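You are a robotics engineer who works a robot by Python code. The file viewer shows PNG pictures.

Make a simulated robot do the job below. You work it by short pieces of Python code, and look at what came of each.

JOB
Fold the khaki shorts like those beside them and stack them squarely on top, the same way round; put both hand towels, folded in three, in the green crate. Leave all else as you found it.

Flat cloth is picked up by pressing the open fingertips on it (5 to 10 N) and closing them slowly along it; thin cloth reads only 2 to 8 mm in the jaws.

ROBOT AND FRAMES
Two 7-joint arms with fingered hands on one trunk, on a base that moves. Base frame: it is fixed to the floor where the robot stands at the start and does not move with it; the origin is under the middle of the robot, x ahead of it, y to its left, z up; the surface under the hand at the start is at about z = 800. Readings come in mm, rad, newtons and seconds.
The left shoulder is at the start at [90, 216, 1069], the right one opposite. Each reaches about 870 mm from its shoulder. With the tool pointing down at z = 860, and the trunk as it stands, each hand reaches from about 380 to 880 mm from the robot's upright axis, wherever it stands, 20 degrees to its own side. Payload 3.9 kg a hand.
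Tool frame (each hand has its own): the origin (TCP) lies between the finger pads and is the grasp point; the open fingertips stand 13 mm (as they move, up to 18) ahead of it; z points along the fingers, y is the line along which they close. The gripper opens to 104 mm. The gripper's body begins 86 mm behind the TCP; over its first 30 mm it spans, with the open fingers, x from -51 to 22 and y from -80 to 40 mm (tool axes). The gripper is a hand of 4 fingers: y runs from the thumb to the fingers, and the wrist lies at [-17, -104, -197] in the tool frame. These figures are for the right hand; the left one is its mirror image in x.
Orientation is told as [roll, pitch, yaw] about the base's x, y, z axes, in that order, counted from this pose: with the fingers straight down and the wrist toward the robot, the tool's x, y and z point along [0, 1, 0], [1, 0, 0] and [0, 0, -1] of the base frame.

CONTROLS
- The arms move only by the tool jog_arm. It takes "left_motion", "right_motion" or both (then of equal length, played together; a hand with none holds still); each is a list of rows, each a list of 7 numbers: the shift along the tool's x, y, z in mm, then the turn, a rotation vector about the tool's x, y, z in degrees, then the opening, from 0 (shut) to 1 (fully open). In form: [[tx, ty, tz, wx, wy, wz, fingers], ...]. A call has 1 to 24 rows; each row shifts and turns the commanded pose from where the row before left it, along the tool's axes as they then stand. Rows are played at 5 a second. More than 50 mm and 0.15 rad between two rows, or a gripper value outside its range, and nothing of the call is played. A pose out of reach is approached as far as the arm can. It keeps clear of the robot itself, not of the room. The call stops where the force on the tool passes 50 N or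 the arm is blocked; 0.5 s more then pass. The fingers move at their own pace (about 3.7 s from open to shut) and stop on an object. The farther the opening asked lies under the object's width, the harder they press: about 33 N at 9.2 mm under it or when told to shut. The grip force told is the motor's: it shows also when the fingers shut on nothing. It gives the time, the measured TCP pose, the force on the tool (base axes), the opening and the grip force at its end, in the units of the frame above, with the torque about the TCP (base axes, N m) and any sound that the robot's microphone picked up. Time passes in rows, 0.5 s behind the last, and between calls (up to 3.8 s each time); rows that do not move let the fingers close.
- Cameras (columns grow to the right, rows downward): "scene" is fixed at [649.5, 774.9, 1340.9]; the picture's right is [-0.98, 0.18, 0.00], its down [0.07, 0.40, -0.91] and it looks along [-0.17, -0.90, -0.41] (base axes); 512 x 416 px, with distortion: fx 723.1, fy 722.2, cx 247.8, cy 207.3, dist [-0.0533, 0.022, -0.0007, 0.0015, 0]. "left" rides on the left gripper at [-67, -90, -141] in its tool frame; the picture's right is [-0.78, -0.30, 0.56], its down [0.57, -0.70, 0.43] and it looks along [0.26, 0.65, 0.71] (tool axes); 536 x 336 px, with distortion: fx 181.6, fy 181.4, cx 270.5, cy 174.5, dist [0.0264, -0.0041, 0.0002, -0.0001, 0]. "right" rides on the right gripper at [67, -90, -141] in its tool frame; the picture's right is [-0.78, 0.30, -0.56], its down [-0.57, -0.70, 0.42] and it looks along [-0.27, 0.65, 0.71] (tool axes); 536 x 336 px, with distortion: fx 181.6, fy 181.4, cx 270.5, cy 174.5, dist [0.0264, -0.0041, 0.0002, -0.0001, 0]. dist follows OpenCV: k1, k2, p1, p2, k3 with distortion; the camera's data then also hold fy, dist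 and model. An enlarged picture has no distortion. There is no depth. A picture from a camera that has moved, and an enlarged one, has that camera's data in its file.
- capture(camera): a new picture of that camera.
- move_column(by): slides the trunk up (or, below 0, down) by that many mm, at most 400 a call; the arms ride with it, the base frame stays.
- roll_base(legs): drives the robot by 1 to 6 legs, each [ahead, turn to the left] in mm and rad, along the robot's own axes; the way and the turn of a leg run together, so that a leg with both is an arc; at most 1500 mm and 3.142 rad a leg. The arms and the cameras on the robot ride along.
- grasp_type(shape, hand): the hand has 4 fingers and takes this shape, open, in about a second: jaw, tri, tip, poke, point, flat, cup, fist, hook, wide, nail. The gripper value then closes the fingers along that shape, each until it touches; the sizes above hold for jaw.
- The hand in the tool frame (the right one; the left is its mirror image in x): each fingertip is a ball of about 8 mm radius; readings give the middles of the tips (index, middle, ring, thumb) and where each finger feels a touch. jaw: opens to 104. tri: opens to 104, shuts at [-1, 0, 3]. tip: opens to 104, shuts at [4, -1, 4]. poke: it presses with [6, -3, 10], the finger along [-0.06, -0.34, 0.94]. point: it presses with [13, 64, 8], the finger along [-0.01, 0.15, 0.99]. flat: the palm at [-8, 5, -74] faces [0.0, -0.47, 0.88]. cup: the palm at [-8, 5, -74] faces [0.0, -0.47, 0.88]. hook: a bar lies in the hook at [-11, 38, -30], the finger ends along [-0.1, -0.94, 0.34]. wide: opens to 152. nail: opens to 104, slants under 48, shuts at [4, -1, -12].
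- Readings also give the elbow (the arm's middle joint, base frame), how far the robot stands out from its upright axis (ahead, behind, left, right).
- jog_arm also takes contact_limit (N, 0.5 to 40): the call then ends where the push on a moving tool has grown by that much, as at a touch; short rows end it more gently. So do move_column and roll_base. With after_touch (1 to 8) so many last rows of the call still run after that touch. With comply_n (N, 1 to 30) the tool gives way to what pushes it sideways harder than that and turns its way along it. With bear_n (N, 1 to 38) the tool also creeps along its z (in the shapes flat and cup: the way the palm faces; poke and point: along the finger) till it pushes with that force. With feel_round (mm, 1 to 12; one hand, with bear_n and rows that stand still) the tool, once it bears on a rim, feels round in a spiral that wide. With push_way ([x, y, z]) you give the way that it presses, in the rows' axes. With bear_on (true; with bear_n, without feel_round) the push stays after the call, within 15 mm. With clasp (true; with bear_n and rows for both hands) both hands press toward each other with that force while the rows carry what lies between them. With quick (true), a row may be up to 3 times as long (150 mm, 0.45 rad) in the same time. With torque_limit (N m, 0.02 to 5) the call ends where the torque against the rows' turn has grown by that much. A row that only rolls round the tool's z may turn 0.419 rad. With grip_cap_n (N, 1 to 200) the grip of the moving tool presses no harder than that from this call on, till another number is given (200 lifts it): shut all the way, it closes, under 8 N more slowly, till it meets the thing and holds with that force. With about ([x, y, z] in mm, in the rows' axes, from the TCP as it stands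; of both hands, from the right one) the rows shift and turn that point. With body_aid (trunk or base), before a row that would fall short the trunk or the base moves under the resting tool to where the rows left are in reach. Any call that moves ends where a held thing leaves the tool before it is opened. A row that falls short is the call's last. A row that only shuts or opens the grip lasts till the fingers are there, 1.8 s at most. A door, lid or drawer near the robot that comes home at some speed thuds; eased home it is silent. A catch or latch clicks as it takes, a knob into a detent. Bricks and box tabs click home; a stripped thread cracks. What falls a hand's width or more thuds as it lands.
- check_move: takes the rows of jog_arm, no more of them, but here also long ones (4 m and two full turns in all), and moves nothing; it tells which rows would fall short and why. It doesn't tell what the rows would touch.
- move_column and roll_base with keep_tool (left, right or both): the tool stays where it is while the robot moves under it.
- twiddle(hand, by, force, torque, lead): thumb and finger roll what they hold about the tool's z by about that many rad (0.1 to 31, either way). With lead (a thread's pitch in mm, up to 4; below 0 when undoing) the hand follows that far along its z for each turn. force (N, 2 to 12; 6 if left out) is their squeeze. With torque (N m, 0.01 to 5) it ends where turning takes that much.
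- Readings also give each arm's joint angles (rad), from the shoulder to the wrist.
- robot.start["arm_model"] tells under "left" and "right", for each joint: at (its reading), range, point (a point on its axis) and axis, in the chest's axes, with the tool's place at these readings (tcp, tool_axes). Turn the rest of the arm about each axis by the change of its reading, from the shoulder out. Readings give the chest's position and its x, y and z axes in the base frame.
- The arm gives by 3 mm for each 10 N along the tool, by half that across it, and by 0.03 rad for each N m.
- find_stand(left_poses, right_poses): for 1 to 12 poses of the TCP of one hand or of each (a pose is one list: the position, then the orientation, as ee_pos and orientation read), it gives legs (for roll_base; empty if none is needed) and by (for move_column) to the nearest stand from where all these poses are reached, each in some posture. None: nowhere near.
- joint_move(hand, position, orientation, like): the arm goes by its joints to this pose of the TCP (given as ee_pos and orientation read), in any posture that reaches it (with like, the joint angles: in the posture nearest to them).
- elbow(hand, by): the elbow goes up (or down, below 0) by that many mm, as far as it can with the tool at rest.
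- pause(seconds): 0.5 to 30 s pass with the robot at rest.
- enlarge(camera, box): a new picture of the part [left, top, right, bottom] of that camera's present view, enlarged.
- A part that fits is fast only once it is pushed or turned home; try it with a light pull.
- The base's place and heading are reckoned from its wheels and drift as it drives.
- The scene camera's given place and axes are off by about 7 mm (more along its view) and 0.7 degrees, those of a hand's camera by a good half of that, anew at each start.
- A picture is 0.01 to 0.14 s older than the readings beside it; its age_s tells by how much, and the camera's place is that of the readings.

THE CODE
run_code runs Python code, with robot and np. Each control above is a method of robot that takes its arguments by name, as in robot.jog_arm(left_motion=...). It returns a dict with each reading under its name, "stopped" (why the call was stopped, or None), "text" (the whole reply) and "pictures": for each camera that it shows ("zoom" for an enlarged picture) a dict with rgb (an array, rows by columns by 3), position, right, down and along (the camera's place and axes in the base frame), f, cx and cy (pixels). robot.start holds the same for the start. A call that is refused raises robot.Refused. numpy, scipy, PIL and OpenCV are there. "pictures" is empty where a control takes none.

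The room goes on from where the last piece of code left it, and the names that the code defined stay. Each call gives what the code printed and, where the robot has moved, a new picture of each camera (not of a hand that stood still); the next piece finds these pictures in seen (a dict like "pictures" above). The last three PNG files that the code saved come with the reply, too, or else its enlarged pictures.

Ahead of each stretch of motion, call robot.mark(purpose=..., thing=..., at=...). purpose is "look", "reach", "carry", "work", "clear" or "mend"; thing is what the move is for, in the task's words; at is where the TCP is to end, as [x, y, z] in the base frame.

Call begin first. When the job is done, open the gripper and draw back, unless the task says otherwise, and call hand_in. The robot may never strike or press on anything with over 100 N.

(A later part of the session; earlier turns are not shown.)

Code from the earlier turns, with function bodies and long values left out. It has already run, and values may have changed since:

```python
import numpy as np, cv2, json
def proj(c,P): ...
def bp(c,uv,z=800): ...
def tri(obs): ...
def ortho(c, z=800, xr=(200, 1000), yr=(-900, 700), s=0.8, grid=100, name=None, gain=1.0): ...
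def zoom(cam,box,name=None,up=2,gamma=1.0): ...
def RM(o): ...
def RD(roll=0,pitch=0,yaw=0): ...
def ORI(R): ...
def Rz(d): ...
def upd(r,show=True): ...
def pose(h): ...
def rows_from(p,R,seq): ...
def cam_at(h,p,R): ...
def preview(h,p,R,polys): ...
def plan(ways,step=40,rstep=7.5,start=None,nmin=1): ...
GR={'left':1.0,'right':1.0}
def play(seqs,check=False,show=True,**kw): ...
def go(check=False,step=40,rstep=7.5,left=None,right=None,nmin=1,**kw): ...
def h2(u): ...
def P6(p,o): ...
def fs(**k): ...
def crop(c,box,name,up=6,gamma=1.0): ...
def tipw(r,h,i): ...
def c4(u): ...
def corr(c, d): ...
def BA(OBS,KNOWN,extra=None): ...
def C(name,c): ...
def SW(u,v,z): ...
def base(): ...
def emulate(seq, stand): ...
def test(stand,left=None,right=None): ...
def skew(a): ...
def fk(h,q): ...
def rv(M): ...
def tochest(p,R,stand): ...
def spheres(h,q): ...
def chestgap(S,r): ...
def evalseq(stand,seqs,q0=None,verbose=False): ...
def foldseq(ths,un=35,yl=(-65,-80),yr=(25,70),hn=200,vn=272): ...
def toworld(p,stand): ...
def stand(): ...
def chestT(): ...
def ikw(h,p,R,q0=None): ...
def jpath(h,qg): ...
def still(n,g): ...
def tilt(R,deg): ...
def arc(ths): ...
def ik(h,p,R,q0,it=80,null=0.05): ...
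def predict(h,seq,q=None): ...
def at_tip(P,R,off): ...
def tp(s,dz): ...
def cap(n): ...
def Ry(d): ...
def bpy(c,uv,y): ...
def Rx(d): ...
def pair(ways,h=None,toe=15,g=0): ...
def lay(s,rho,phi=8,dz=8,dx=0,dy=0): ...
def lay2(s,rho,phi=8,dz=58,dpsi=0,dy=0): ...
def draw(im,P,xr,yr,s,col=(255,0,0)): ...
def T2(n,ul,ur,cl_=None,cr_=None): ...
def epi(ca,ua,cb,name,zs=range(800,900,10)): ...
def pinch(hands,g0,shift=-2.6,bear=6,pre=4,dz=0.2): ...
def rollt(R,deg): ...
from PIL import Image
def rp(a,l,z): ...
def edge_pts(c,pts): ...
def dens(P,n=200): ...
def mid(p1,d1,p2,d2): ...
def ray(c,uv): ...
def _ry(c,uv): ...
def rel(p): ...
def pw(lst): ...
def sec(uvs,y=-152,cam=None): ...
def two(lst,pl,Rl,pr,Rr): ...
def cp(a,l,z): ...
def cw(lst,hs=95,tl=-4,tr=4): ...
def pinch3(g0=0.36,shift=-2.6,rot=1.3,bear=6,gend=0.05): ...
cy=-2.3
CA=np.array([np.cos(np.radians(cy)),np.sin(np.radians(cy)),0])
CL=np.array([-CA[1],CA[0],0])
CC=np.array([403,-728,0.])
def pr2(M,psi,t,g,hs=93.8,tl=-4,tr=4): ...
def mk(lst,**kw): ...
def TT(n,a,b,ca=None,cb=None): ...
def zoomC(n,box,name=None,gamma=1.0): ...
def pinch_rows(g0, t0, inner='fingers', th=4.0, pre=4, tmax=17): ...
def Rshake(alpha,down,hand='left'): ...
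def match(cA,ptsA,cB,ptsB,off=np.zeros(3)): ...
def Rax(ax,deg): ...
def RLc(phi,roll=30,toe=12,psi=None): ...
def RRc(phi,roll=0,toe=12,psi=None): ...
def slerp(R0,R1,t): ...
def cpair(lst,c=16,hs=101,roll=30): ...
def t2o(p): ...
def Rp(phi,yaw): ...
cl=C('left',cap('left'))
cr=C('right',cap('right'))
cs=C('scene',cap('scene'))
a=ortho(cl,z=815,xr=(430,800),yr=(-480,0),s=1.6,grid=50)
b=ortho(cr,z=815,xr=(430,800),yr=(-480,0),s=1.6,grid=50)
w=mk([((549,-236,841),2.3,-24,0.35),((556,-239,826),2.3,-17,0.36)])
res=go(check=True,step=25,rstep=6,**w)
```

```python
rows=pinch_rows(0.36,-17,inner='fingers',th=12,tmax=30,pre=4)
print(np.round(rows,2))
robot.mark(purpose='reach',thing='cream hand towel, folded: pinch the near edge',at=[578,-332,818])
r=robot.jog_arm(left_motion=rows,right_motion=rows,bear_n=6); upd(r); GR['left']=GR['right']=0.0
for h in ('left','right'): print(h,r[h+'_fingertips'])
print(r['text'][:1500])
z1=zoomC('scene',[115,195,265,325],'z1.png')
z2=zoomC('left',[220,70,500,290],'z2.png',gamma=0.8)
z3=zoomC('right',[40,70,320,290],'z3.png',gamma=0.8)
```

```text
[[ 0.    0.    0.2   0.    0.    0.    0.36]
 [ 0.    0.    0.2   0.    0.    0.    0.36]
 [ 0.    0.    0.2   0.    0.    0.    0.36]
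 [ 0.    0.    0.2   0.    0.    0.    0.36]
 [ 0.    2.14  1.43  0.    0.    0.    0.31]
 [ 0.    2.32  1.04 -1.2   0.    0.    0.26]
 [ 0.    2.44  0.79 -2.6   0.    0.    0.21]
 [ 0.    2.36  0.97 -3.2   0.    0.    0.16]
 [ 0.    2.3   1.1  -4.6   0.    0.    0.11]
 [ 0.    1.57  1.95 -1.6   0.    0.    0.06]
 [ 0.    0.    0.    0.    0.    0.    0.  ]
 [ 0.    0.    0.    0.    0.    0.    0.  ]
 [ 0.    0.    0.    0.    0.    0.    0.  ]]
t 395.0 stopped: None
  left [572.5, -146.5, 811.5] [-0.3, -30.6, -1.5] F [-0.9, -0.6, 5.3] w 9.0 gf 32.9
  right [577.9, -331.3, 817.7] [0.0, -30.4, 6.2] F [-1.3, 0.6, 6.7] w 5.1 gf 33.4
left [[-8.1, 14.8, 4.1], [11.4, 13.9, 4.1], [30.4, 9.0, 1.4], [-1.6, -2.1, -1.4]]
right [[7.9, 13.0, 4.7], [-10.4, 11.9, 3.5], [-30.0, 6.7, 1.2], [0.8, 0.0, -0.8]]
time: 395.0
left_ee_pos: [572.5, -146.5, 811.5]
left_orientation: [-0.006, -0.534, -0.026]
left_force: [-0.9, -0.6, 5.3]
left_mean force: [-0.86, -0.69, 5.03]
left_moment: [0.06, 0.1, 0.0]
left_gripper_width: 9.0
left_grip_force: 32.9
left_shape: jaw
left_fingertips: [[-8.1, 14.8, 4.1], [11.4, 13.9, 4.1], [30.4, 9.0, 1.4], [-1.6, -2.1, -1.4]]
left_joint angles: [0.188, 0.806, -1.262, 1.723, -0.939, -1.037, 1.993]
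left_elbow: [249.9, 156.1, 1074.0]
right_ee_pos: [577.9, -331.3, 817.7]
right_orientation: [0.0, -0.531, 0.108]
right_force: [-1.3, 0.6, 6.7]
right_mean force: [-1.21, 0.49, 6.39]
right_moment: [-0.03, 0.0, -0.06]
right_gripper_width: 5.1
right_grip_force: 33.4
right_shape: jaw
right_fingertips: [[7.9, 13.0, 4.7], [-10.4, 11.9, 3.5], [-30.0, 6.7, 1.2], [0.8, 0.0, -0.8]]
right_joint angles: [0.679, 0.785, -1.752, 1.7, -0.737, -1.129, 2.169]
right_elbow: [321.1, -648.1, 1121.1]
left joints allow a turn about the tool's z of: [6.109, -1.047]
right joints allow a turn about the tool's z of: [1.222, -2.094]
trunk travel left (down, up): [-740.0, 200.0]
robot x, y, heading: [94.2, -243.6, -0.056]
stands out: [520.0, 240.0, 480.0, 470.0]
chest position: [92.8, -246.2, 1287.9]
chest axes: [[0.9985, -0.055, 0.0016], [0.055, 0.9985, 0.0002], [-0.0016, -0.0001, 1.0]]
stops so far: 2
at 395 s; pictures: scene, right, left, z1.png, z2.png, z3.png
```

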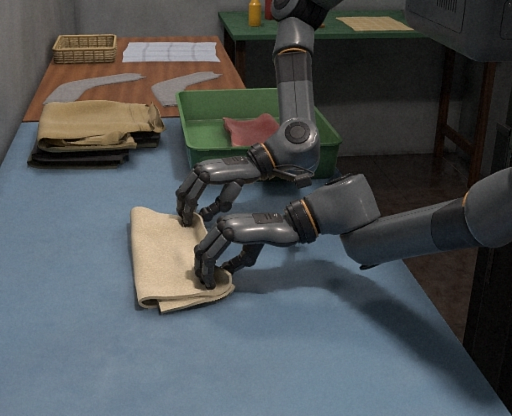

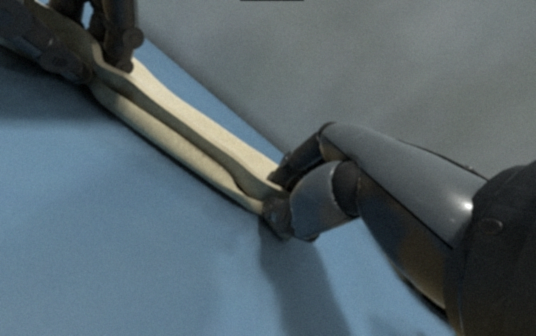

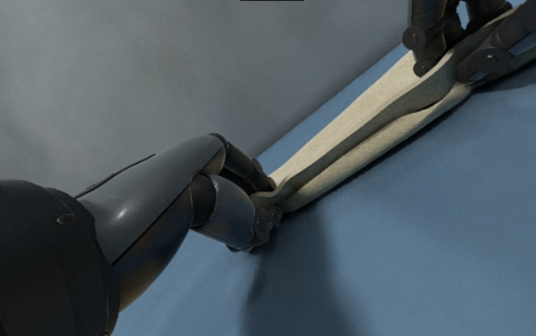

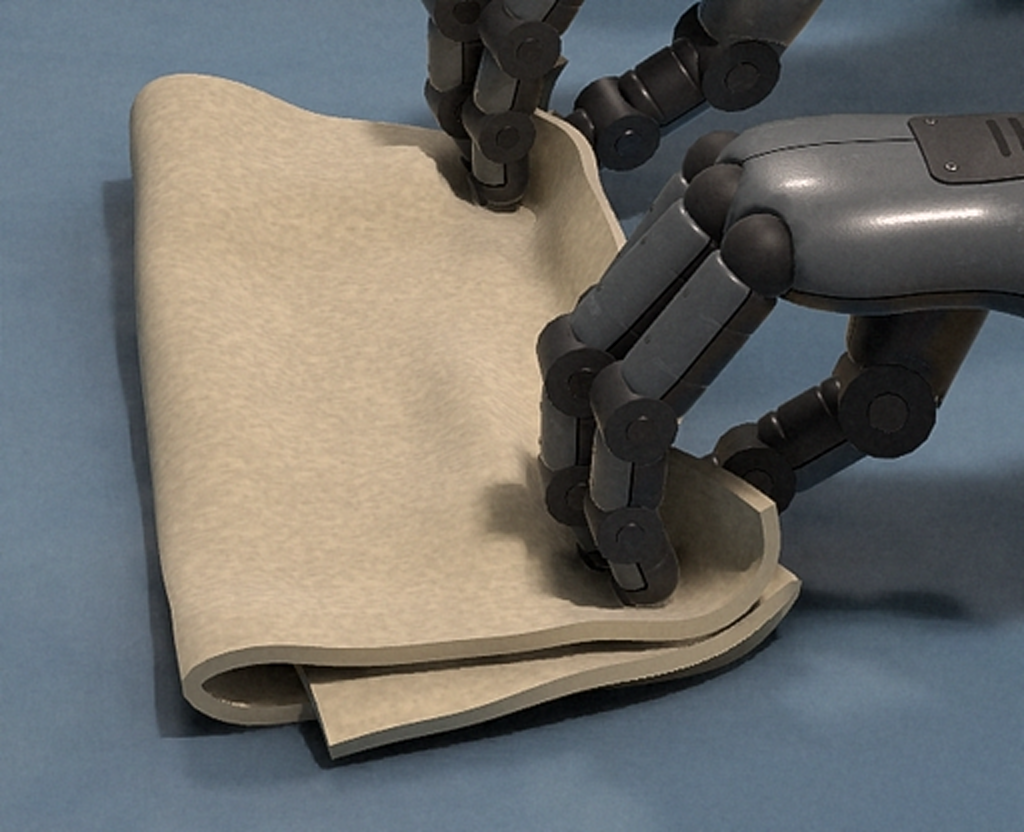

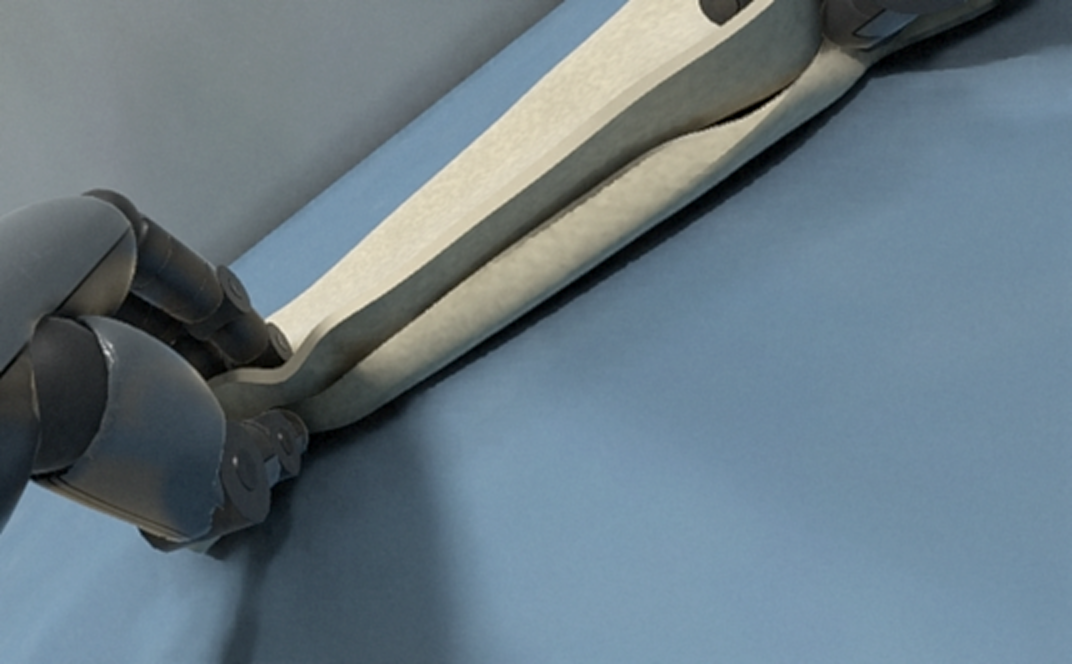

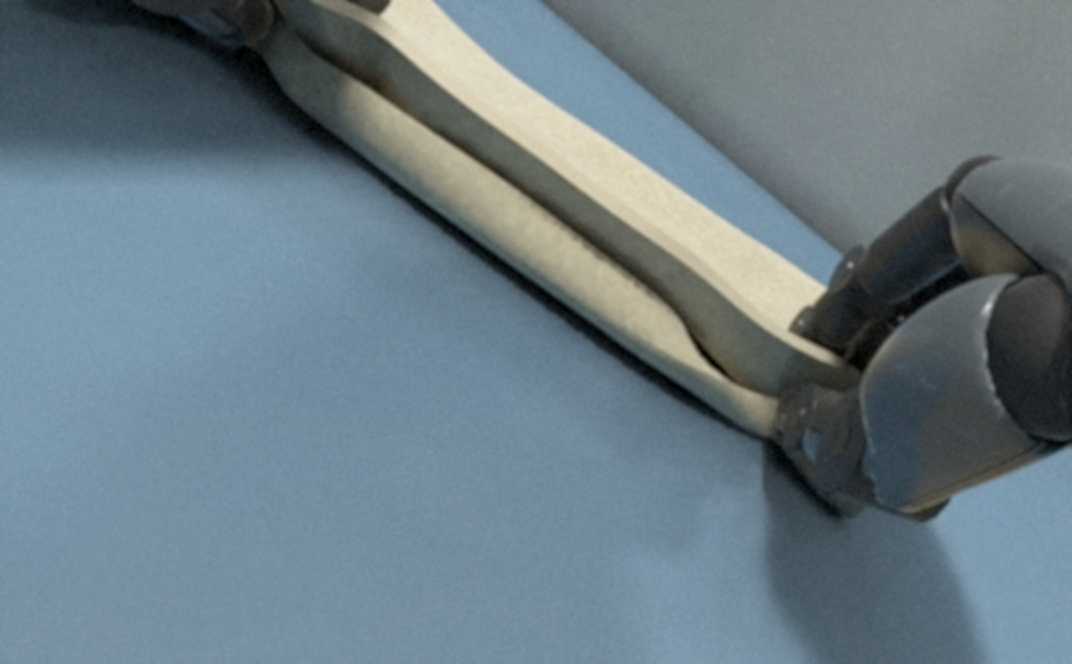

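```python
z1=zoomC('left',[420,20,536,120],'z1.png',gamma=0.7)
z2=zoomC('right',[220,150,340,260],'z2.png',gamma=0.7)
z3=zoomC('right',[30,20,150,130],'z3.png',gamma=0.7)
```

```text
at 395 s; pictures: z1.png, z2.png, z3.png
```

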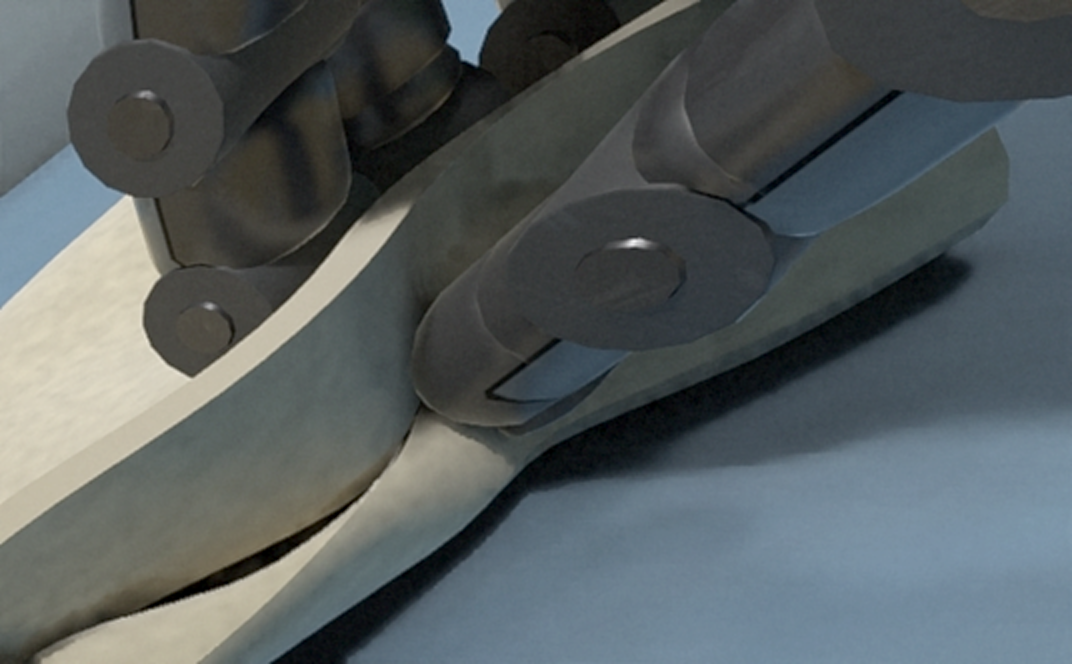

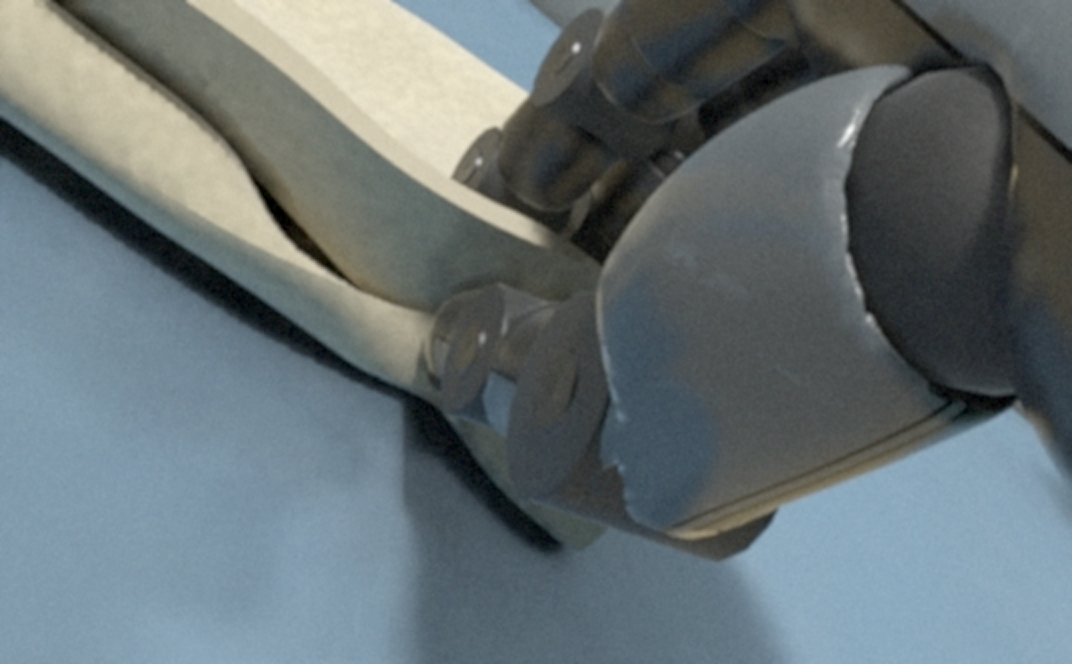

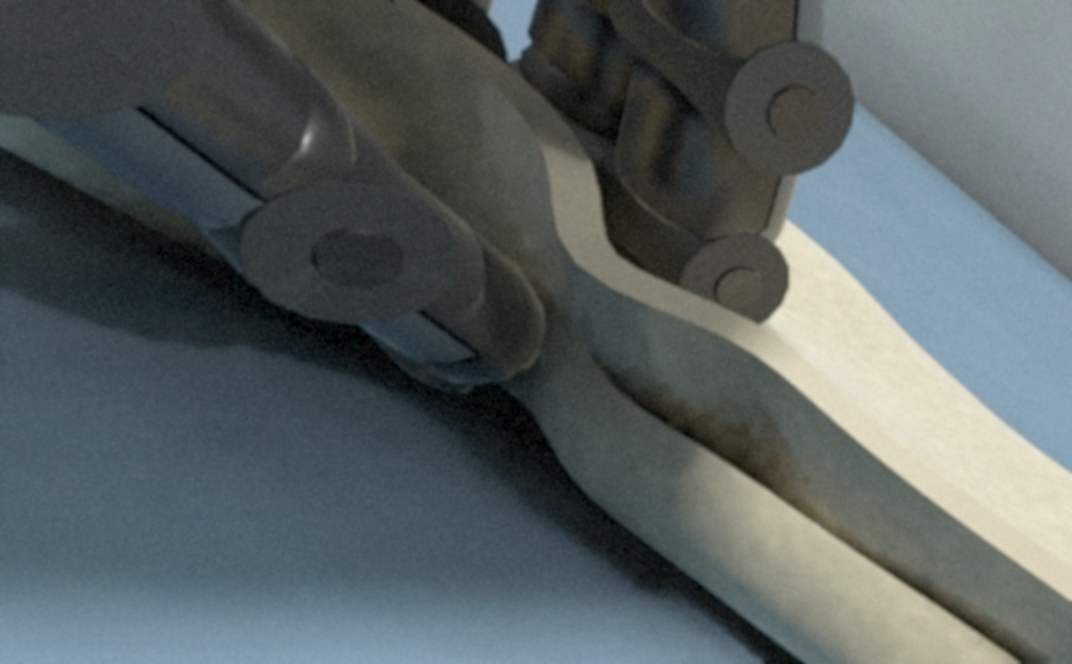

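```python
Rr=lambda ph: Rp(ph,6.3)
w=dict(right=[(np.array([574,-331.5,823.]),Rr(27),0.15),(np.array([569,-332,829.]),Rr(17),0.40),(np.array([566,-332.5,828.]),Rr(12),0.56)])
res=go(check=True,step=12,rstep=3,nmin=8,**w)
robot.mark(purpose='mend',thing='cream hand towel: grip all three layers anew with the right hand',at=[566,-332,828])
r=go(step=12,rstep=3,nmin=8,**w)
print(r['right_fingertips'])
z1=zoomC('left',[380,10,536,140],'z1.png',gamma=0.7)
z2=zoomC('right',[120,100,360,290],'z2.png',gamma=0.7)
z3=zoomC('scene',[115,185,265,315],'z3.png')
```

```text
8 rows; every row is in reach
right fingertips at the last pose, as now bent (base frame): [[579.0, -323.0, 823.0], [580.0, -342.0, 824.0], [577.0, -361.0, 826.0], [566.0, -331.0, 826.0]]
t 397.1 stopped: None
  left [573.2, -146.6, 811.3] [-0.3, -30.6, -1.5] F [-0.9, -0.4, 5.6] w 9.0 gf 33.5
  right [567.1, -332.7, 825.7] [-0.2, -12.0, 6.5] F [0.0, 0.8, 0.2] w 56.2 gf 0.0
[[10.6, 36.8, 3.6], [-11.1, 36.6, 3.4], [-32.5, 36.7, 0.3], [-0.2, -36.8, 2.8]]
at 397 s; pictures: scene, right, z1.png, z2.png, z3.png
```

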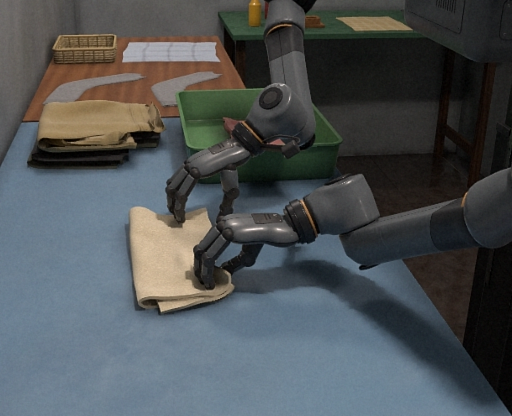

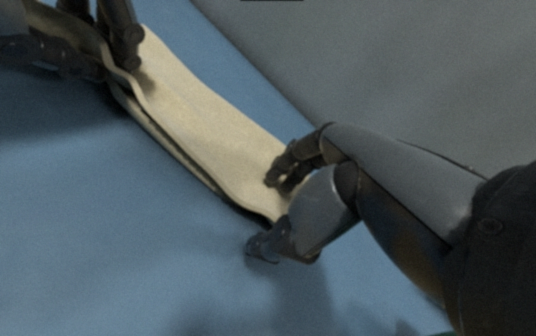

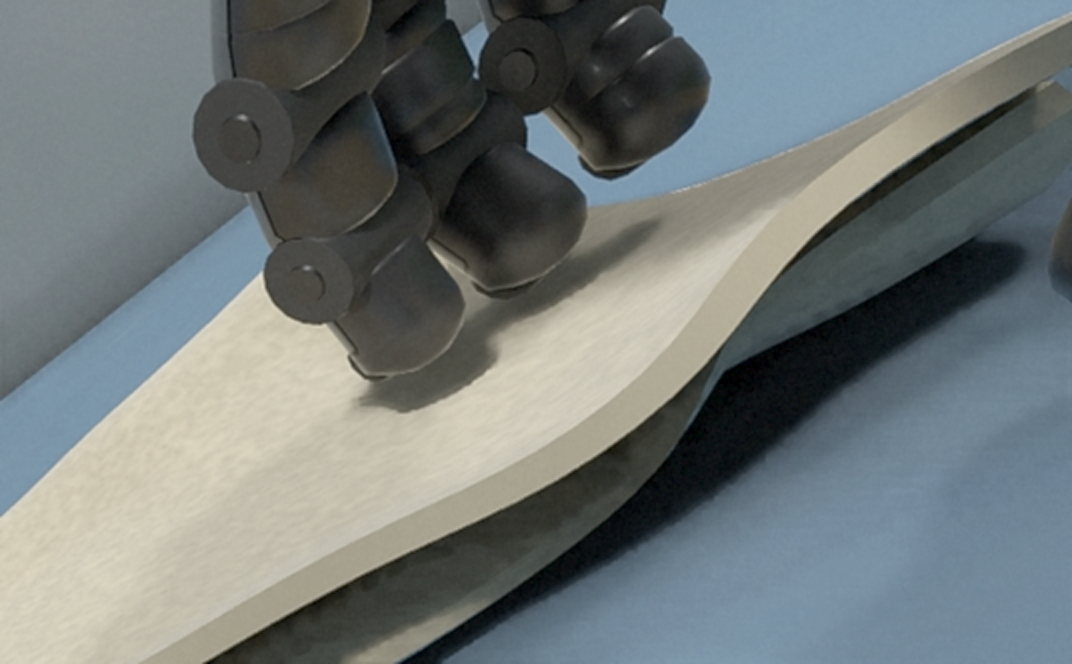

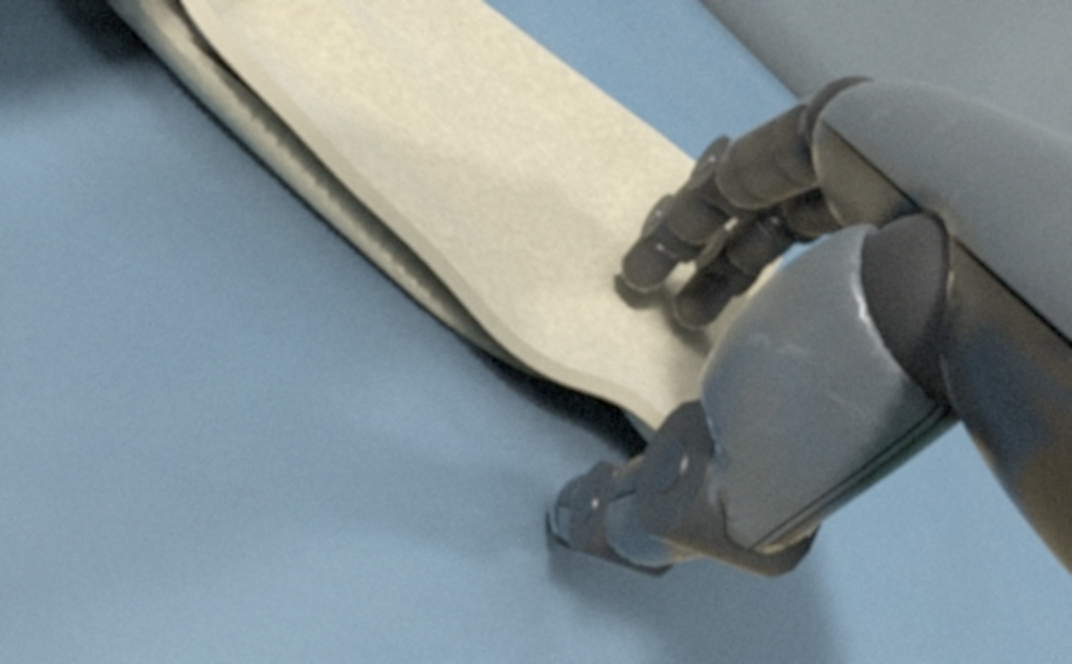

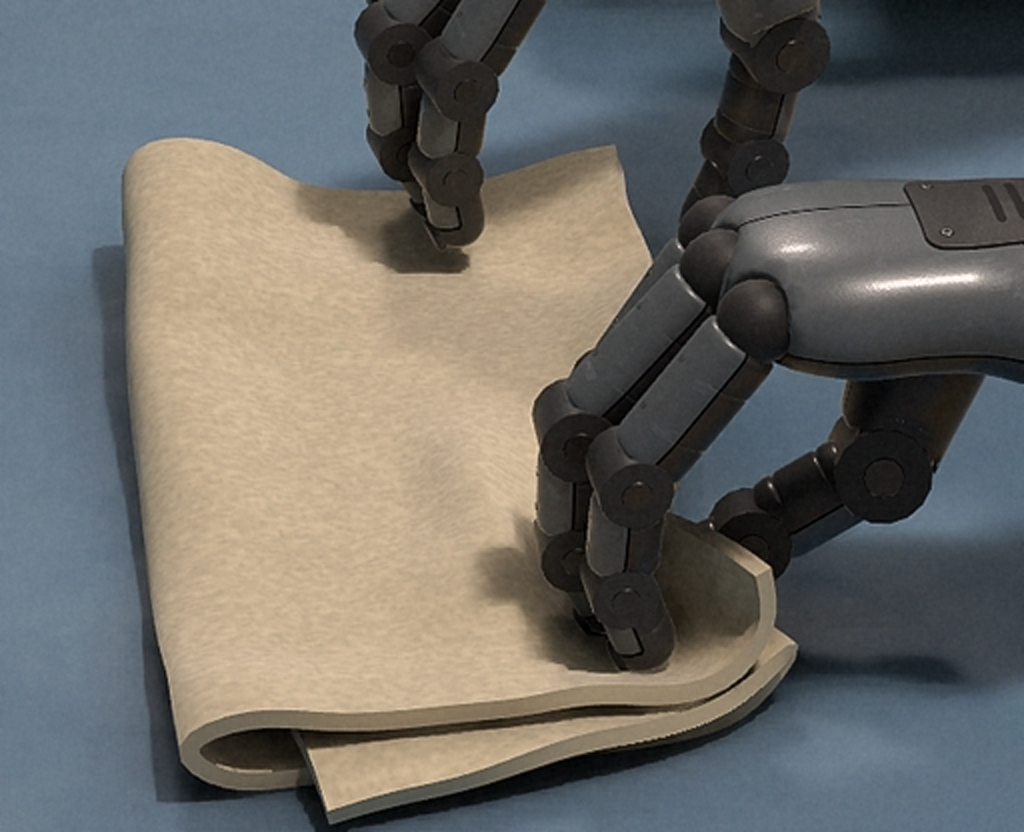

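```python
rows=pinch_rows(0.56,-12,inner='fingers',th=12.5,tmax=30,pre=5)
rows=[list(map(float,x)) for x in rows]
rows[0][0]=-2.0; rows[1][0]=-2.0
print(np.round(rows,2))
robot.mark(purpose='mend',thing='cream hand towel: pinch all three layers with the right hand',at=[592,-334,813])
r=robot.jog_arm(right_motion=rows,bear_n=6); upd(r); GR['right']=0.0
for h in ('left','right'): print(h,r[h+'_fingertips'])
z1=zoomC('left',[380,10,536,140],'z1.png',gamma=0.7)
z2=zoomC('right',[20,10,340,270],'z2.png',gamma=0.7)
z3=zoomC('scene',[115,185,265,315],'z3.png')
```

```text
[[-2.    0.    0.2   0.    0.    0.    0.56]
 [-2.    0.    0.2   0.    0.    0.    0.56]
 [ 0.    0.    0.2   0.    0.    0.    0.56]
 [ 0.    0.    0.2   0.    0.    0.    0.56]
 [ 0.    0.    0.2   0.    0.    0.    0.56]
 [ 0.    2.35  1.04  0.    0.    0.    0.51]
 [ 0.    2.48  0.62 -0.8   0.    0.    0.46]
 [ 0.    2.51  0.54 -1.2   0.    0.    0.41]
 [ 0.    2.5   0.61 -1.4   0.    0.    0.36]
 [ 0.    2.46  0.71 -1.6   0.    0.    0.31]
 [ 0.    2.44  0.78 -2.    0.    0.    0.26]
 [ 0.    2.41  0.86 -2.6   0.    0.    0.21]
 [ 0.    2.36  0.99 -3.4   0.    0.    0.16]
 [ 0.    2.29  1.16 -4.8   0.    0.    0.11]
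 [ 0.    1.35  2.16 -0.4   0.    0.    0.06]
 [ 0.    0.    0.    0.    0.    0.    0.  ]
 [ 0.    0.    0.    0.    0.    0.    0.  ]
 [ 0.    0.    0.    0.    0.    0.    0.  ]]
t 401.9 stopped: None
  left [573.2, -146.6, 811.4] [-0.3, -30.7, -1.5] F [0.4, -0.3, 4.9] w 9.0 gf 33.0
  right [594.4, -333.3, 816.9] [-0.2, -30.5, 6.4] F [-1.2, 0.8, 5.6] w 5.1 gf 32.8
left [[-7.1, 15.2, 3.9], [11.4, 13.9, 4.1], [30.4, 9.0, 1.4], [-1.6, -2.1, -1.4]]
right [[8.4, 9.4, 3.6], [-10.7, 12.0, 4.4], [-29.4, 6.4, 1.0], [1.0, -8.1, 1.0]]
at 402 s; pictures: scene, right, z1.png, z2.png, z3.png
```

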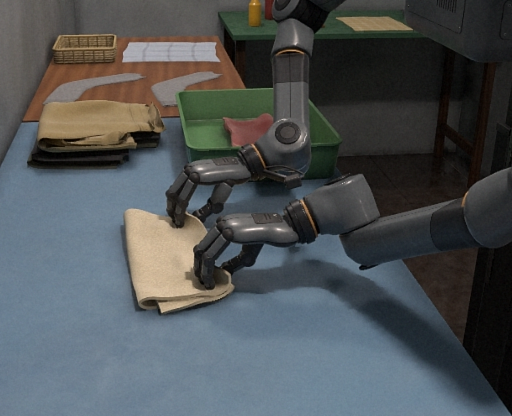

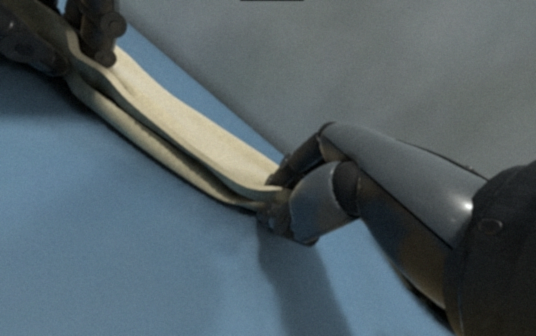

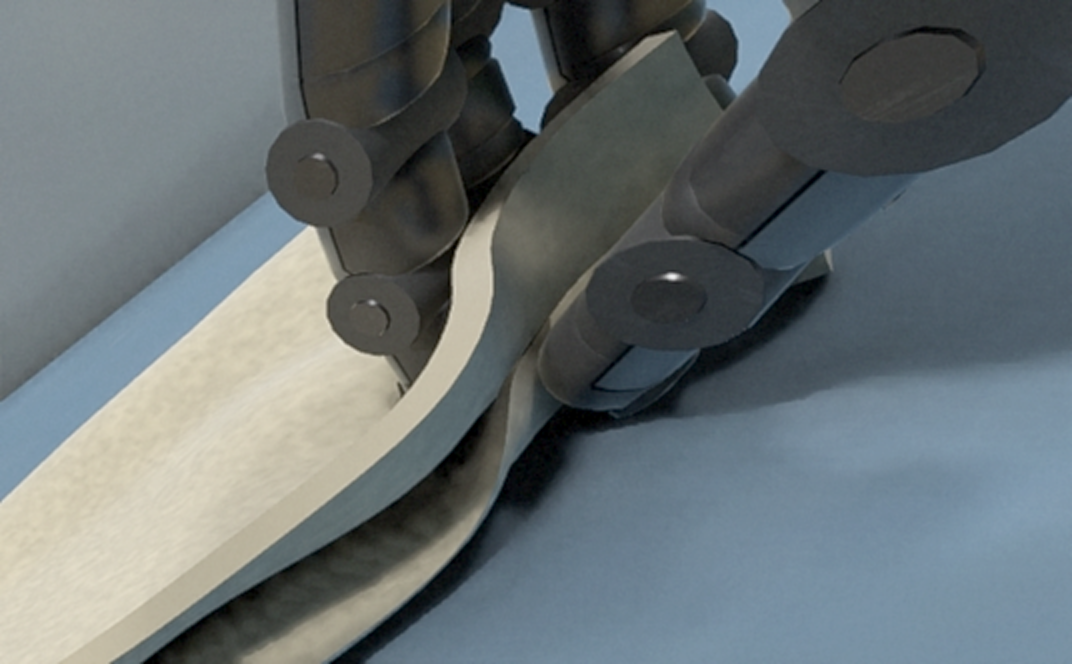

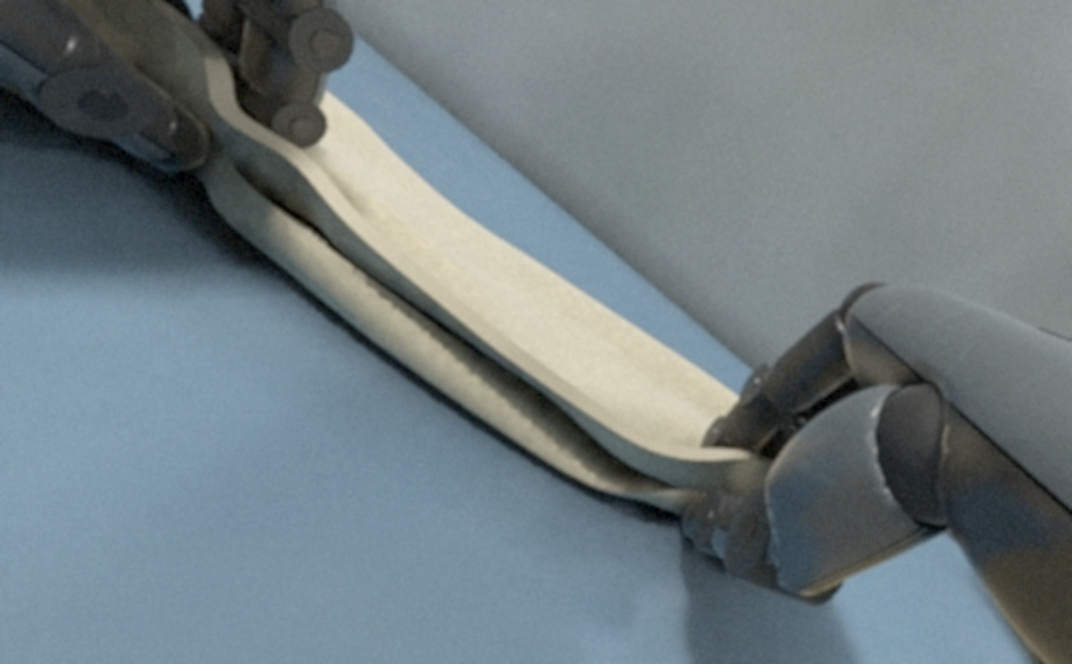

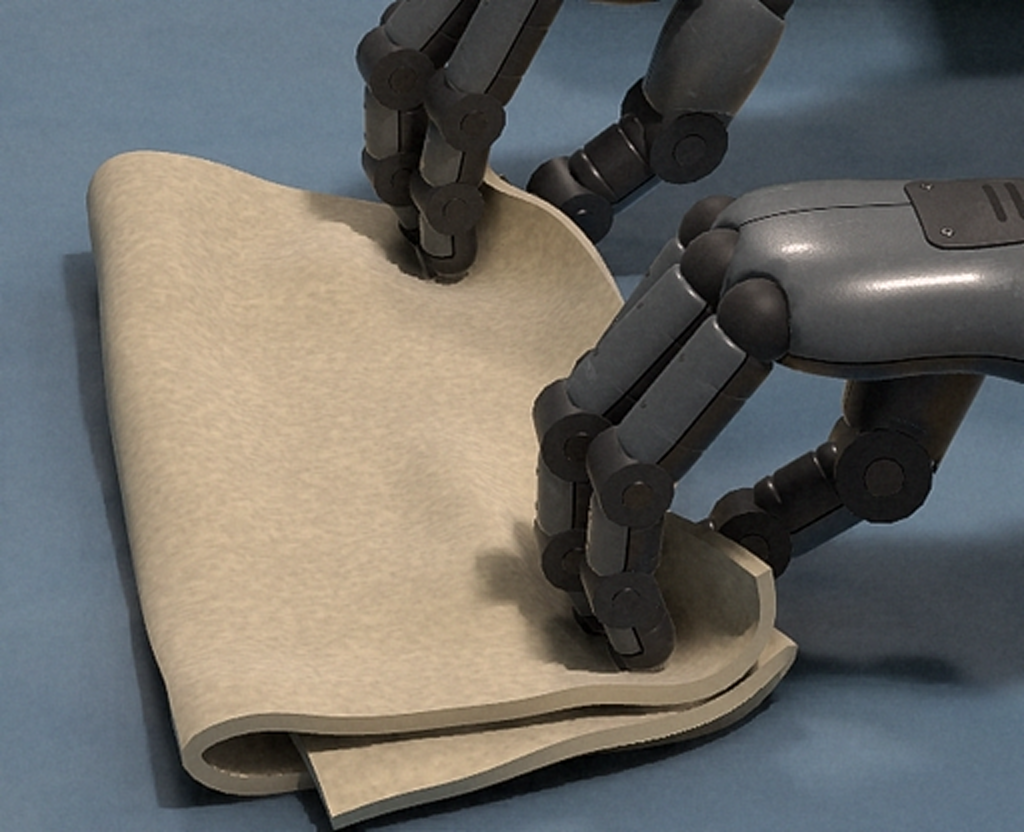

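```python
w=dict(left=[(np.array([577,-147,835.]),Rp(30,-1.3),0),(np.array([597,-147.5,875.]),Rp(24,-1.0),0)],
       right=[(np.array([596,-333,837.]),Rp(30,6.5),0),(np.array([611,-332.5,875.]),Rp(24,7.0),0)])
robot.mark(purpose='carry',thing='cream hand towel, folded: lift toward the green crate',at=[611,-332,875])
r=go(step=14,rstep=3,**w)
for h in ('left','right'): print(h,r[h+'_fingertips'])
z1=zoomC('left',[200,10,536,280],'z1.png',gamma=0.7)
z2=zoomC('right',[0,10,340,280],'z2.png',gamma=0.7)
z3=zoomC('scene',[105,165,275,315],'z3.png')
```

```text
t 404.0 stopped: None
  left [597.5, -147.0, 872.8] [0.4, -23.7, -1.3] F [0.8, 0.2, -0.2] w 7.8 gf 32.8
  right [611.7, -331.8, 871.6] [0.2, -23.7, 7.3] F [0.0, 0.3, -0.1] w 2.0 gf 32.7
left [[-7.1, 15.2, 3.9], [10.5, 13.3, 4.4], [30.3, 6.7, 0.3], [-1.6, -2.1, -1.4]]
right [[8.2, 9.7, 4.7], [-11.7, 10.9, 4.1], [-30.6, 3.7, -0.4], [1.1, -7.7, 2.1]]
at 404 s; pictures: scene, right, left, z1.png, z2.png, z3.png
```

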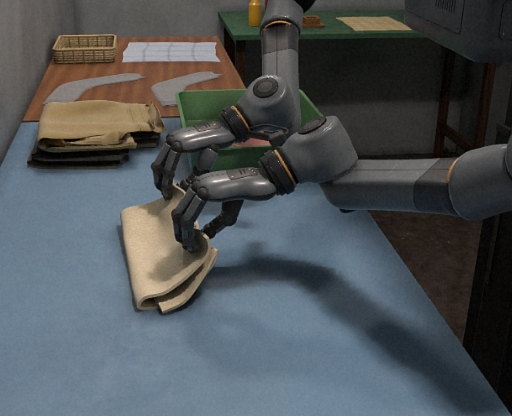

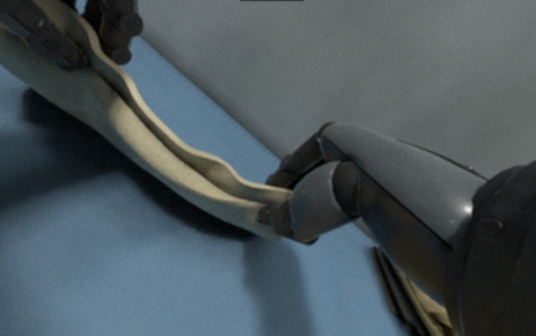

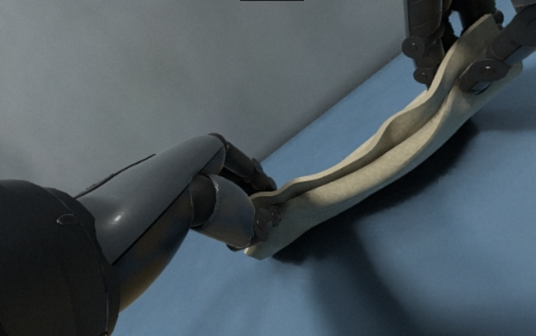

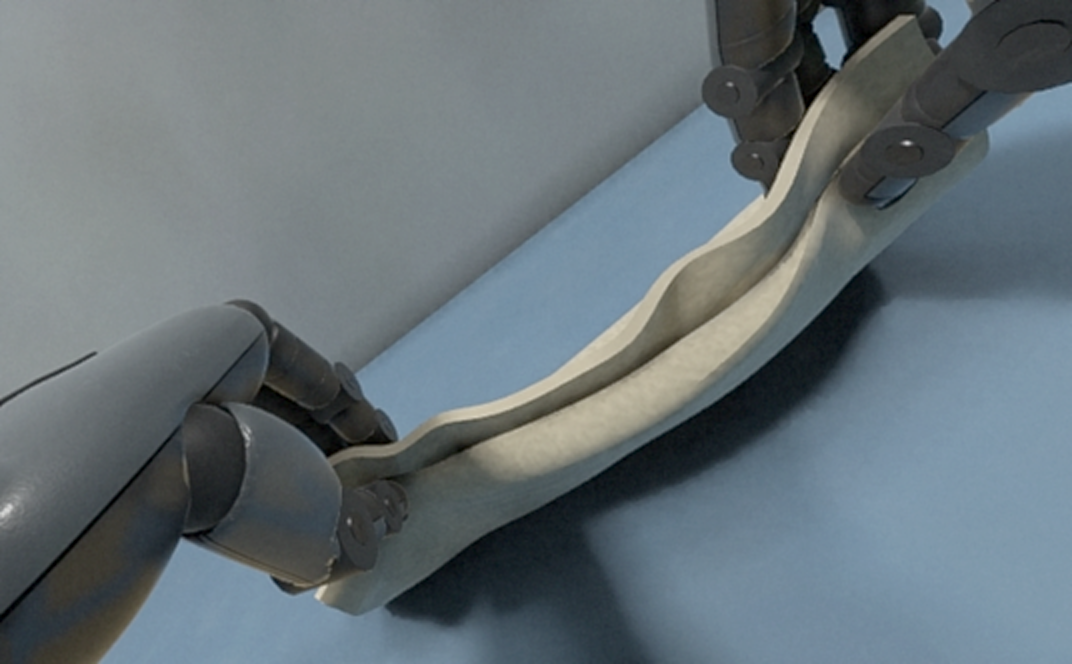

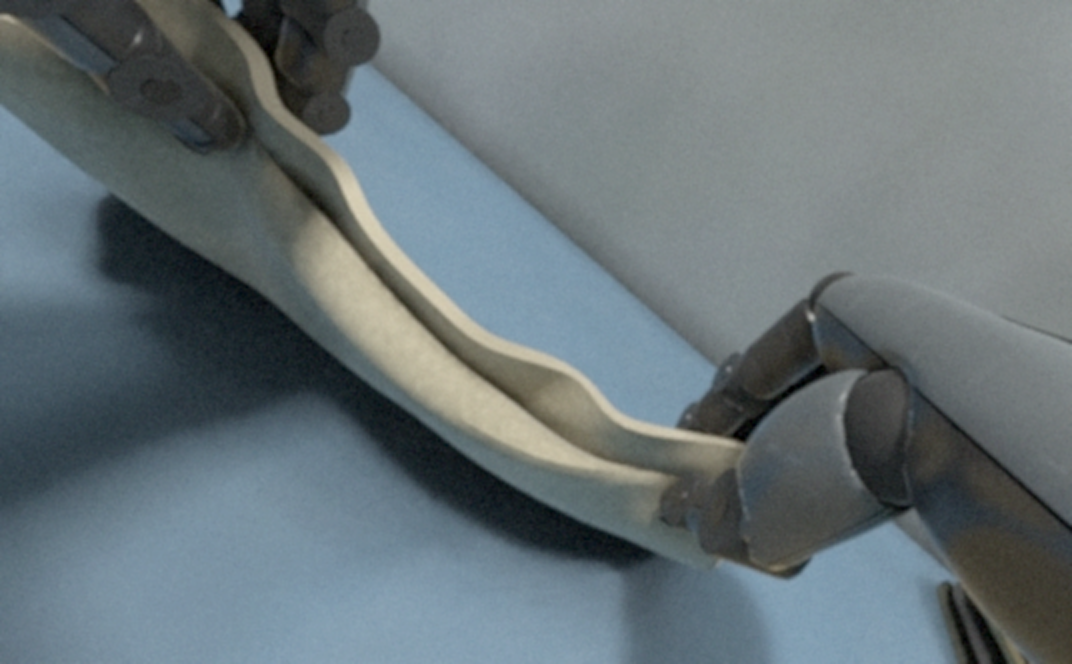

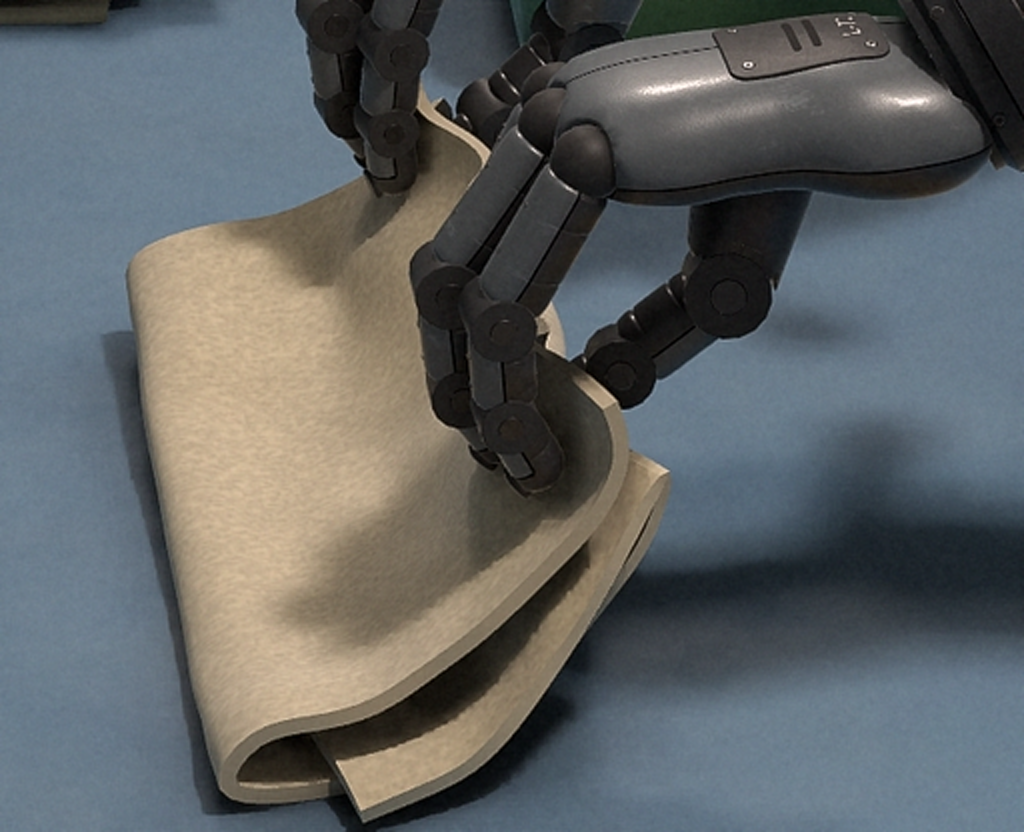

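```python
print(CC,CA,CL,cy)
cs=C('scene',cap('scene'))
ortho(cs,z=880,xr=(120,760),yr=(-1050,-400),s=1.5,grid=50,name='o.png')
zc=zoomC('scene',[165,70,355,200],'z1.png')
```

```text
[ 403. -728.    0.] [ 0.9991944  -0.04013179  0.        ] [0.04013179 0.9991944  0.        ] -2.3
at 404 s; pictures: o.png, z1.png
```

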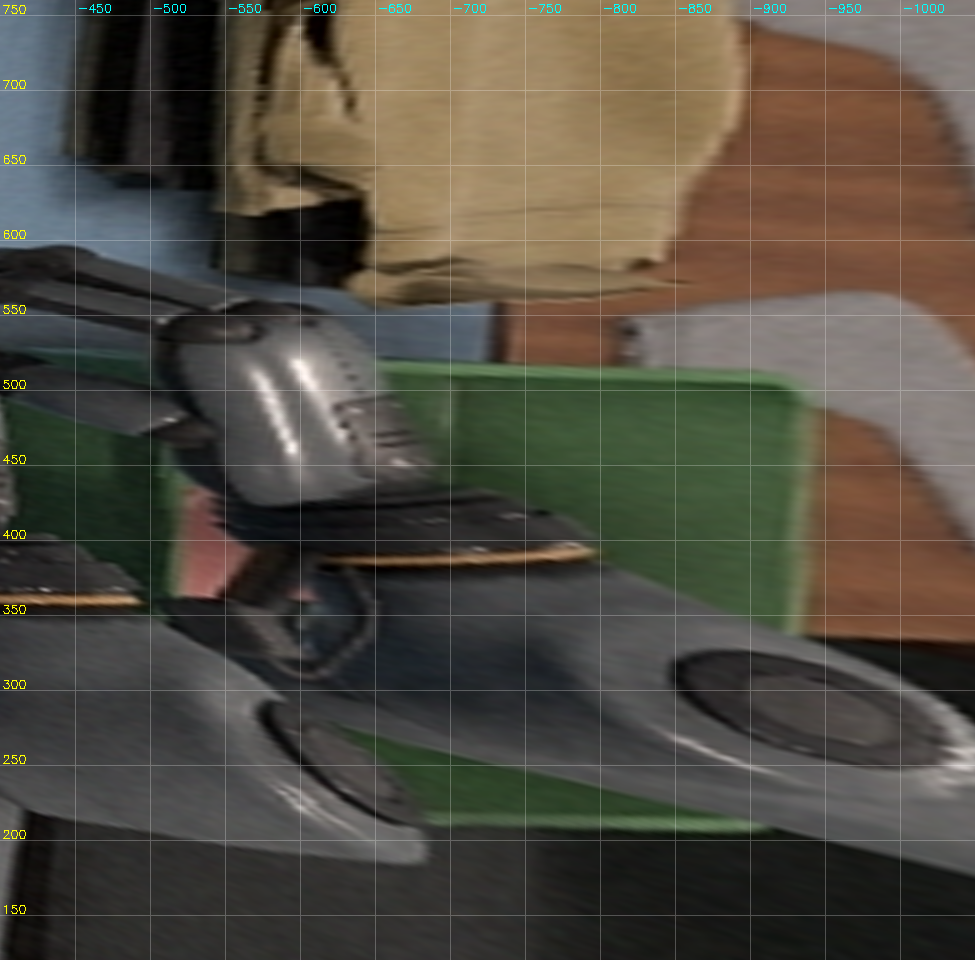

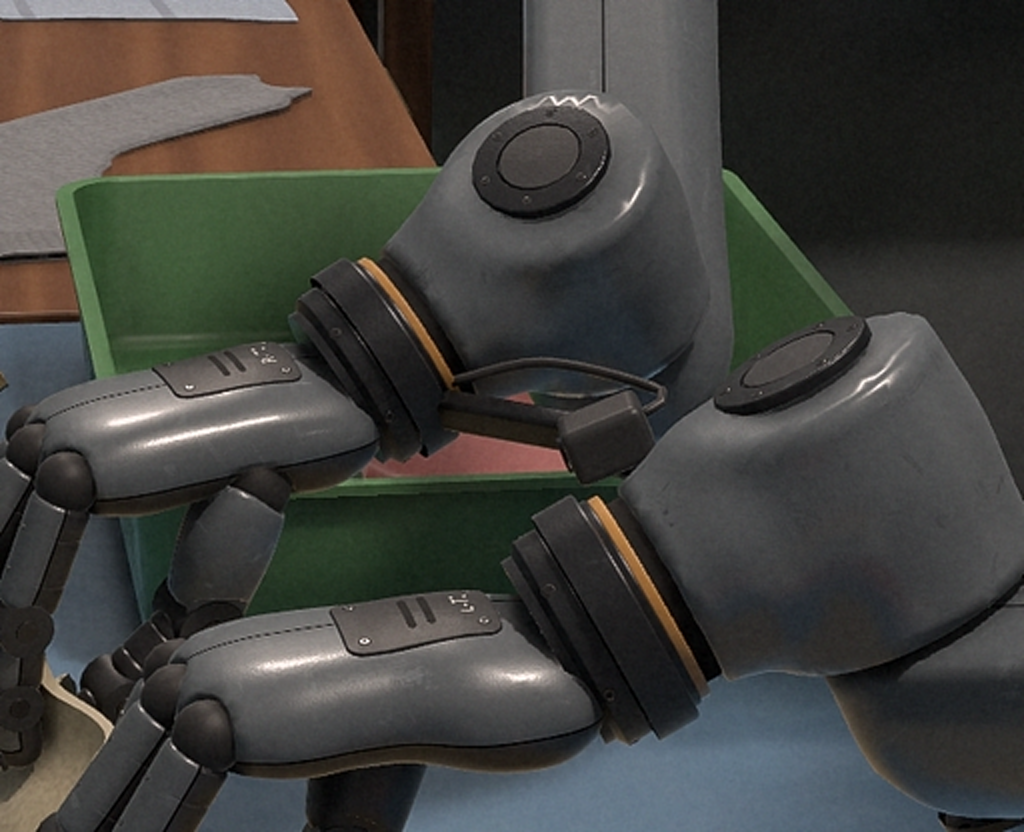

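```python
CC=np.array([406,-726,0.])
path=[(cp(-70,0,1040),cy,5,0),(cp(-75,0,955),cy,10,0),(cp(-45,0,930),cy,16,0),(cp(-6,0,900),cy,24,0),(cp(22,0,865),cy,30,0),(cp(60,0,875),cy,7,0),(cp(50,0,960),cy,0,0)]
w=mk(path)
for st in [(94,-244,-45,0),(94,-244,-52,0),(94,-244,-58,0),(130,-246,-52,0)]:
    pre=mk([(np.array([st[0],st[1],0])+470*np.array([np.cos(np.radians(st[2])),np.sin(np.radians(st[2])),0])+np.array([0,0,1045]),st[2]+5,0,0)])
    print(st, test(st,left=pre['left']+w['left'],right=pre['right']+w['right'])[:700]); print()
```

```text
(94, -244, -45, 0) every row is in reach
left fingertips at the last pose, as now bent (base frame): [[644.0, -289.0, 957.0], [631.0, -274.0, 957.0], [615.0, -262.0, 961.0], [626.0, -293.0, 962.0]]
right fingertips at the last pose, as now bent (base frame): [[747.0, -424.0, 956.0], [761.0, -437.0, 957.0], [769.0, -455.0, 961.0], [739.0, -441.0, 959.0]]

(94, -244, -52, 0) every row is in reach
left fingertips at the last pose, as now bent (base frame): [[645.0, -221.0, 957.0], [631.0, -209.0, 957.0], [614.0, -199.0, 961.0], [628.0, -228.0, 962.0]]
right fingertips at the last pose, as now bent (base frame): [[765.0, -343.0, 956.0], [780.0, -354.0, 957.0], [790.0, -372.0, 961.0], [758.0, -361.0, 959.0]]

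(94, -244, -58, 0) right hand would fall short: row 6, 7 (row 6: the arm is stretched; short by 14.0 mm and 0.035 rad; another posture of the arm reaches the last pose; with body_aid the robot looks for a place from which the rows are in reach)
left fingertips at the last pose, as now bent (base frame): [[640.0, -164.0, 957.0], [624.0, -153.0, 957.0], [606.0, -145.0, 961.0], [623.0, -172.0, 962.0]]
right fingertips at the last pose, as now bent (base frame): [[771.0, -272.0, 955.0], [788.0, -282.0, 956.0], [800.0, -298.0, 960.0], [767.0, -291.0, 959.0]]

(130, -246, -52, 0) every row is in reach
left fingertips at the last pose, as now bent (base frame): [[620.0, -247.0, 957.0], [606.0, -234.0, 957.0], [588.0, -225.0, 961.0], [603.0, -253.0, 962.0]]
right fingertips at the last pose, as now bent (base frame): [[739.0, -369.0, 956.0], [755.0, -380.0, 957.0], [765.0, -397.0, 961.0], [733.0, -387.0, 959.0]]
at 404 s; pictures: scene
```

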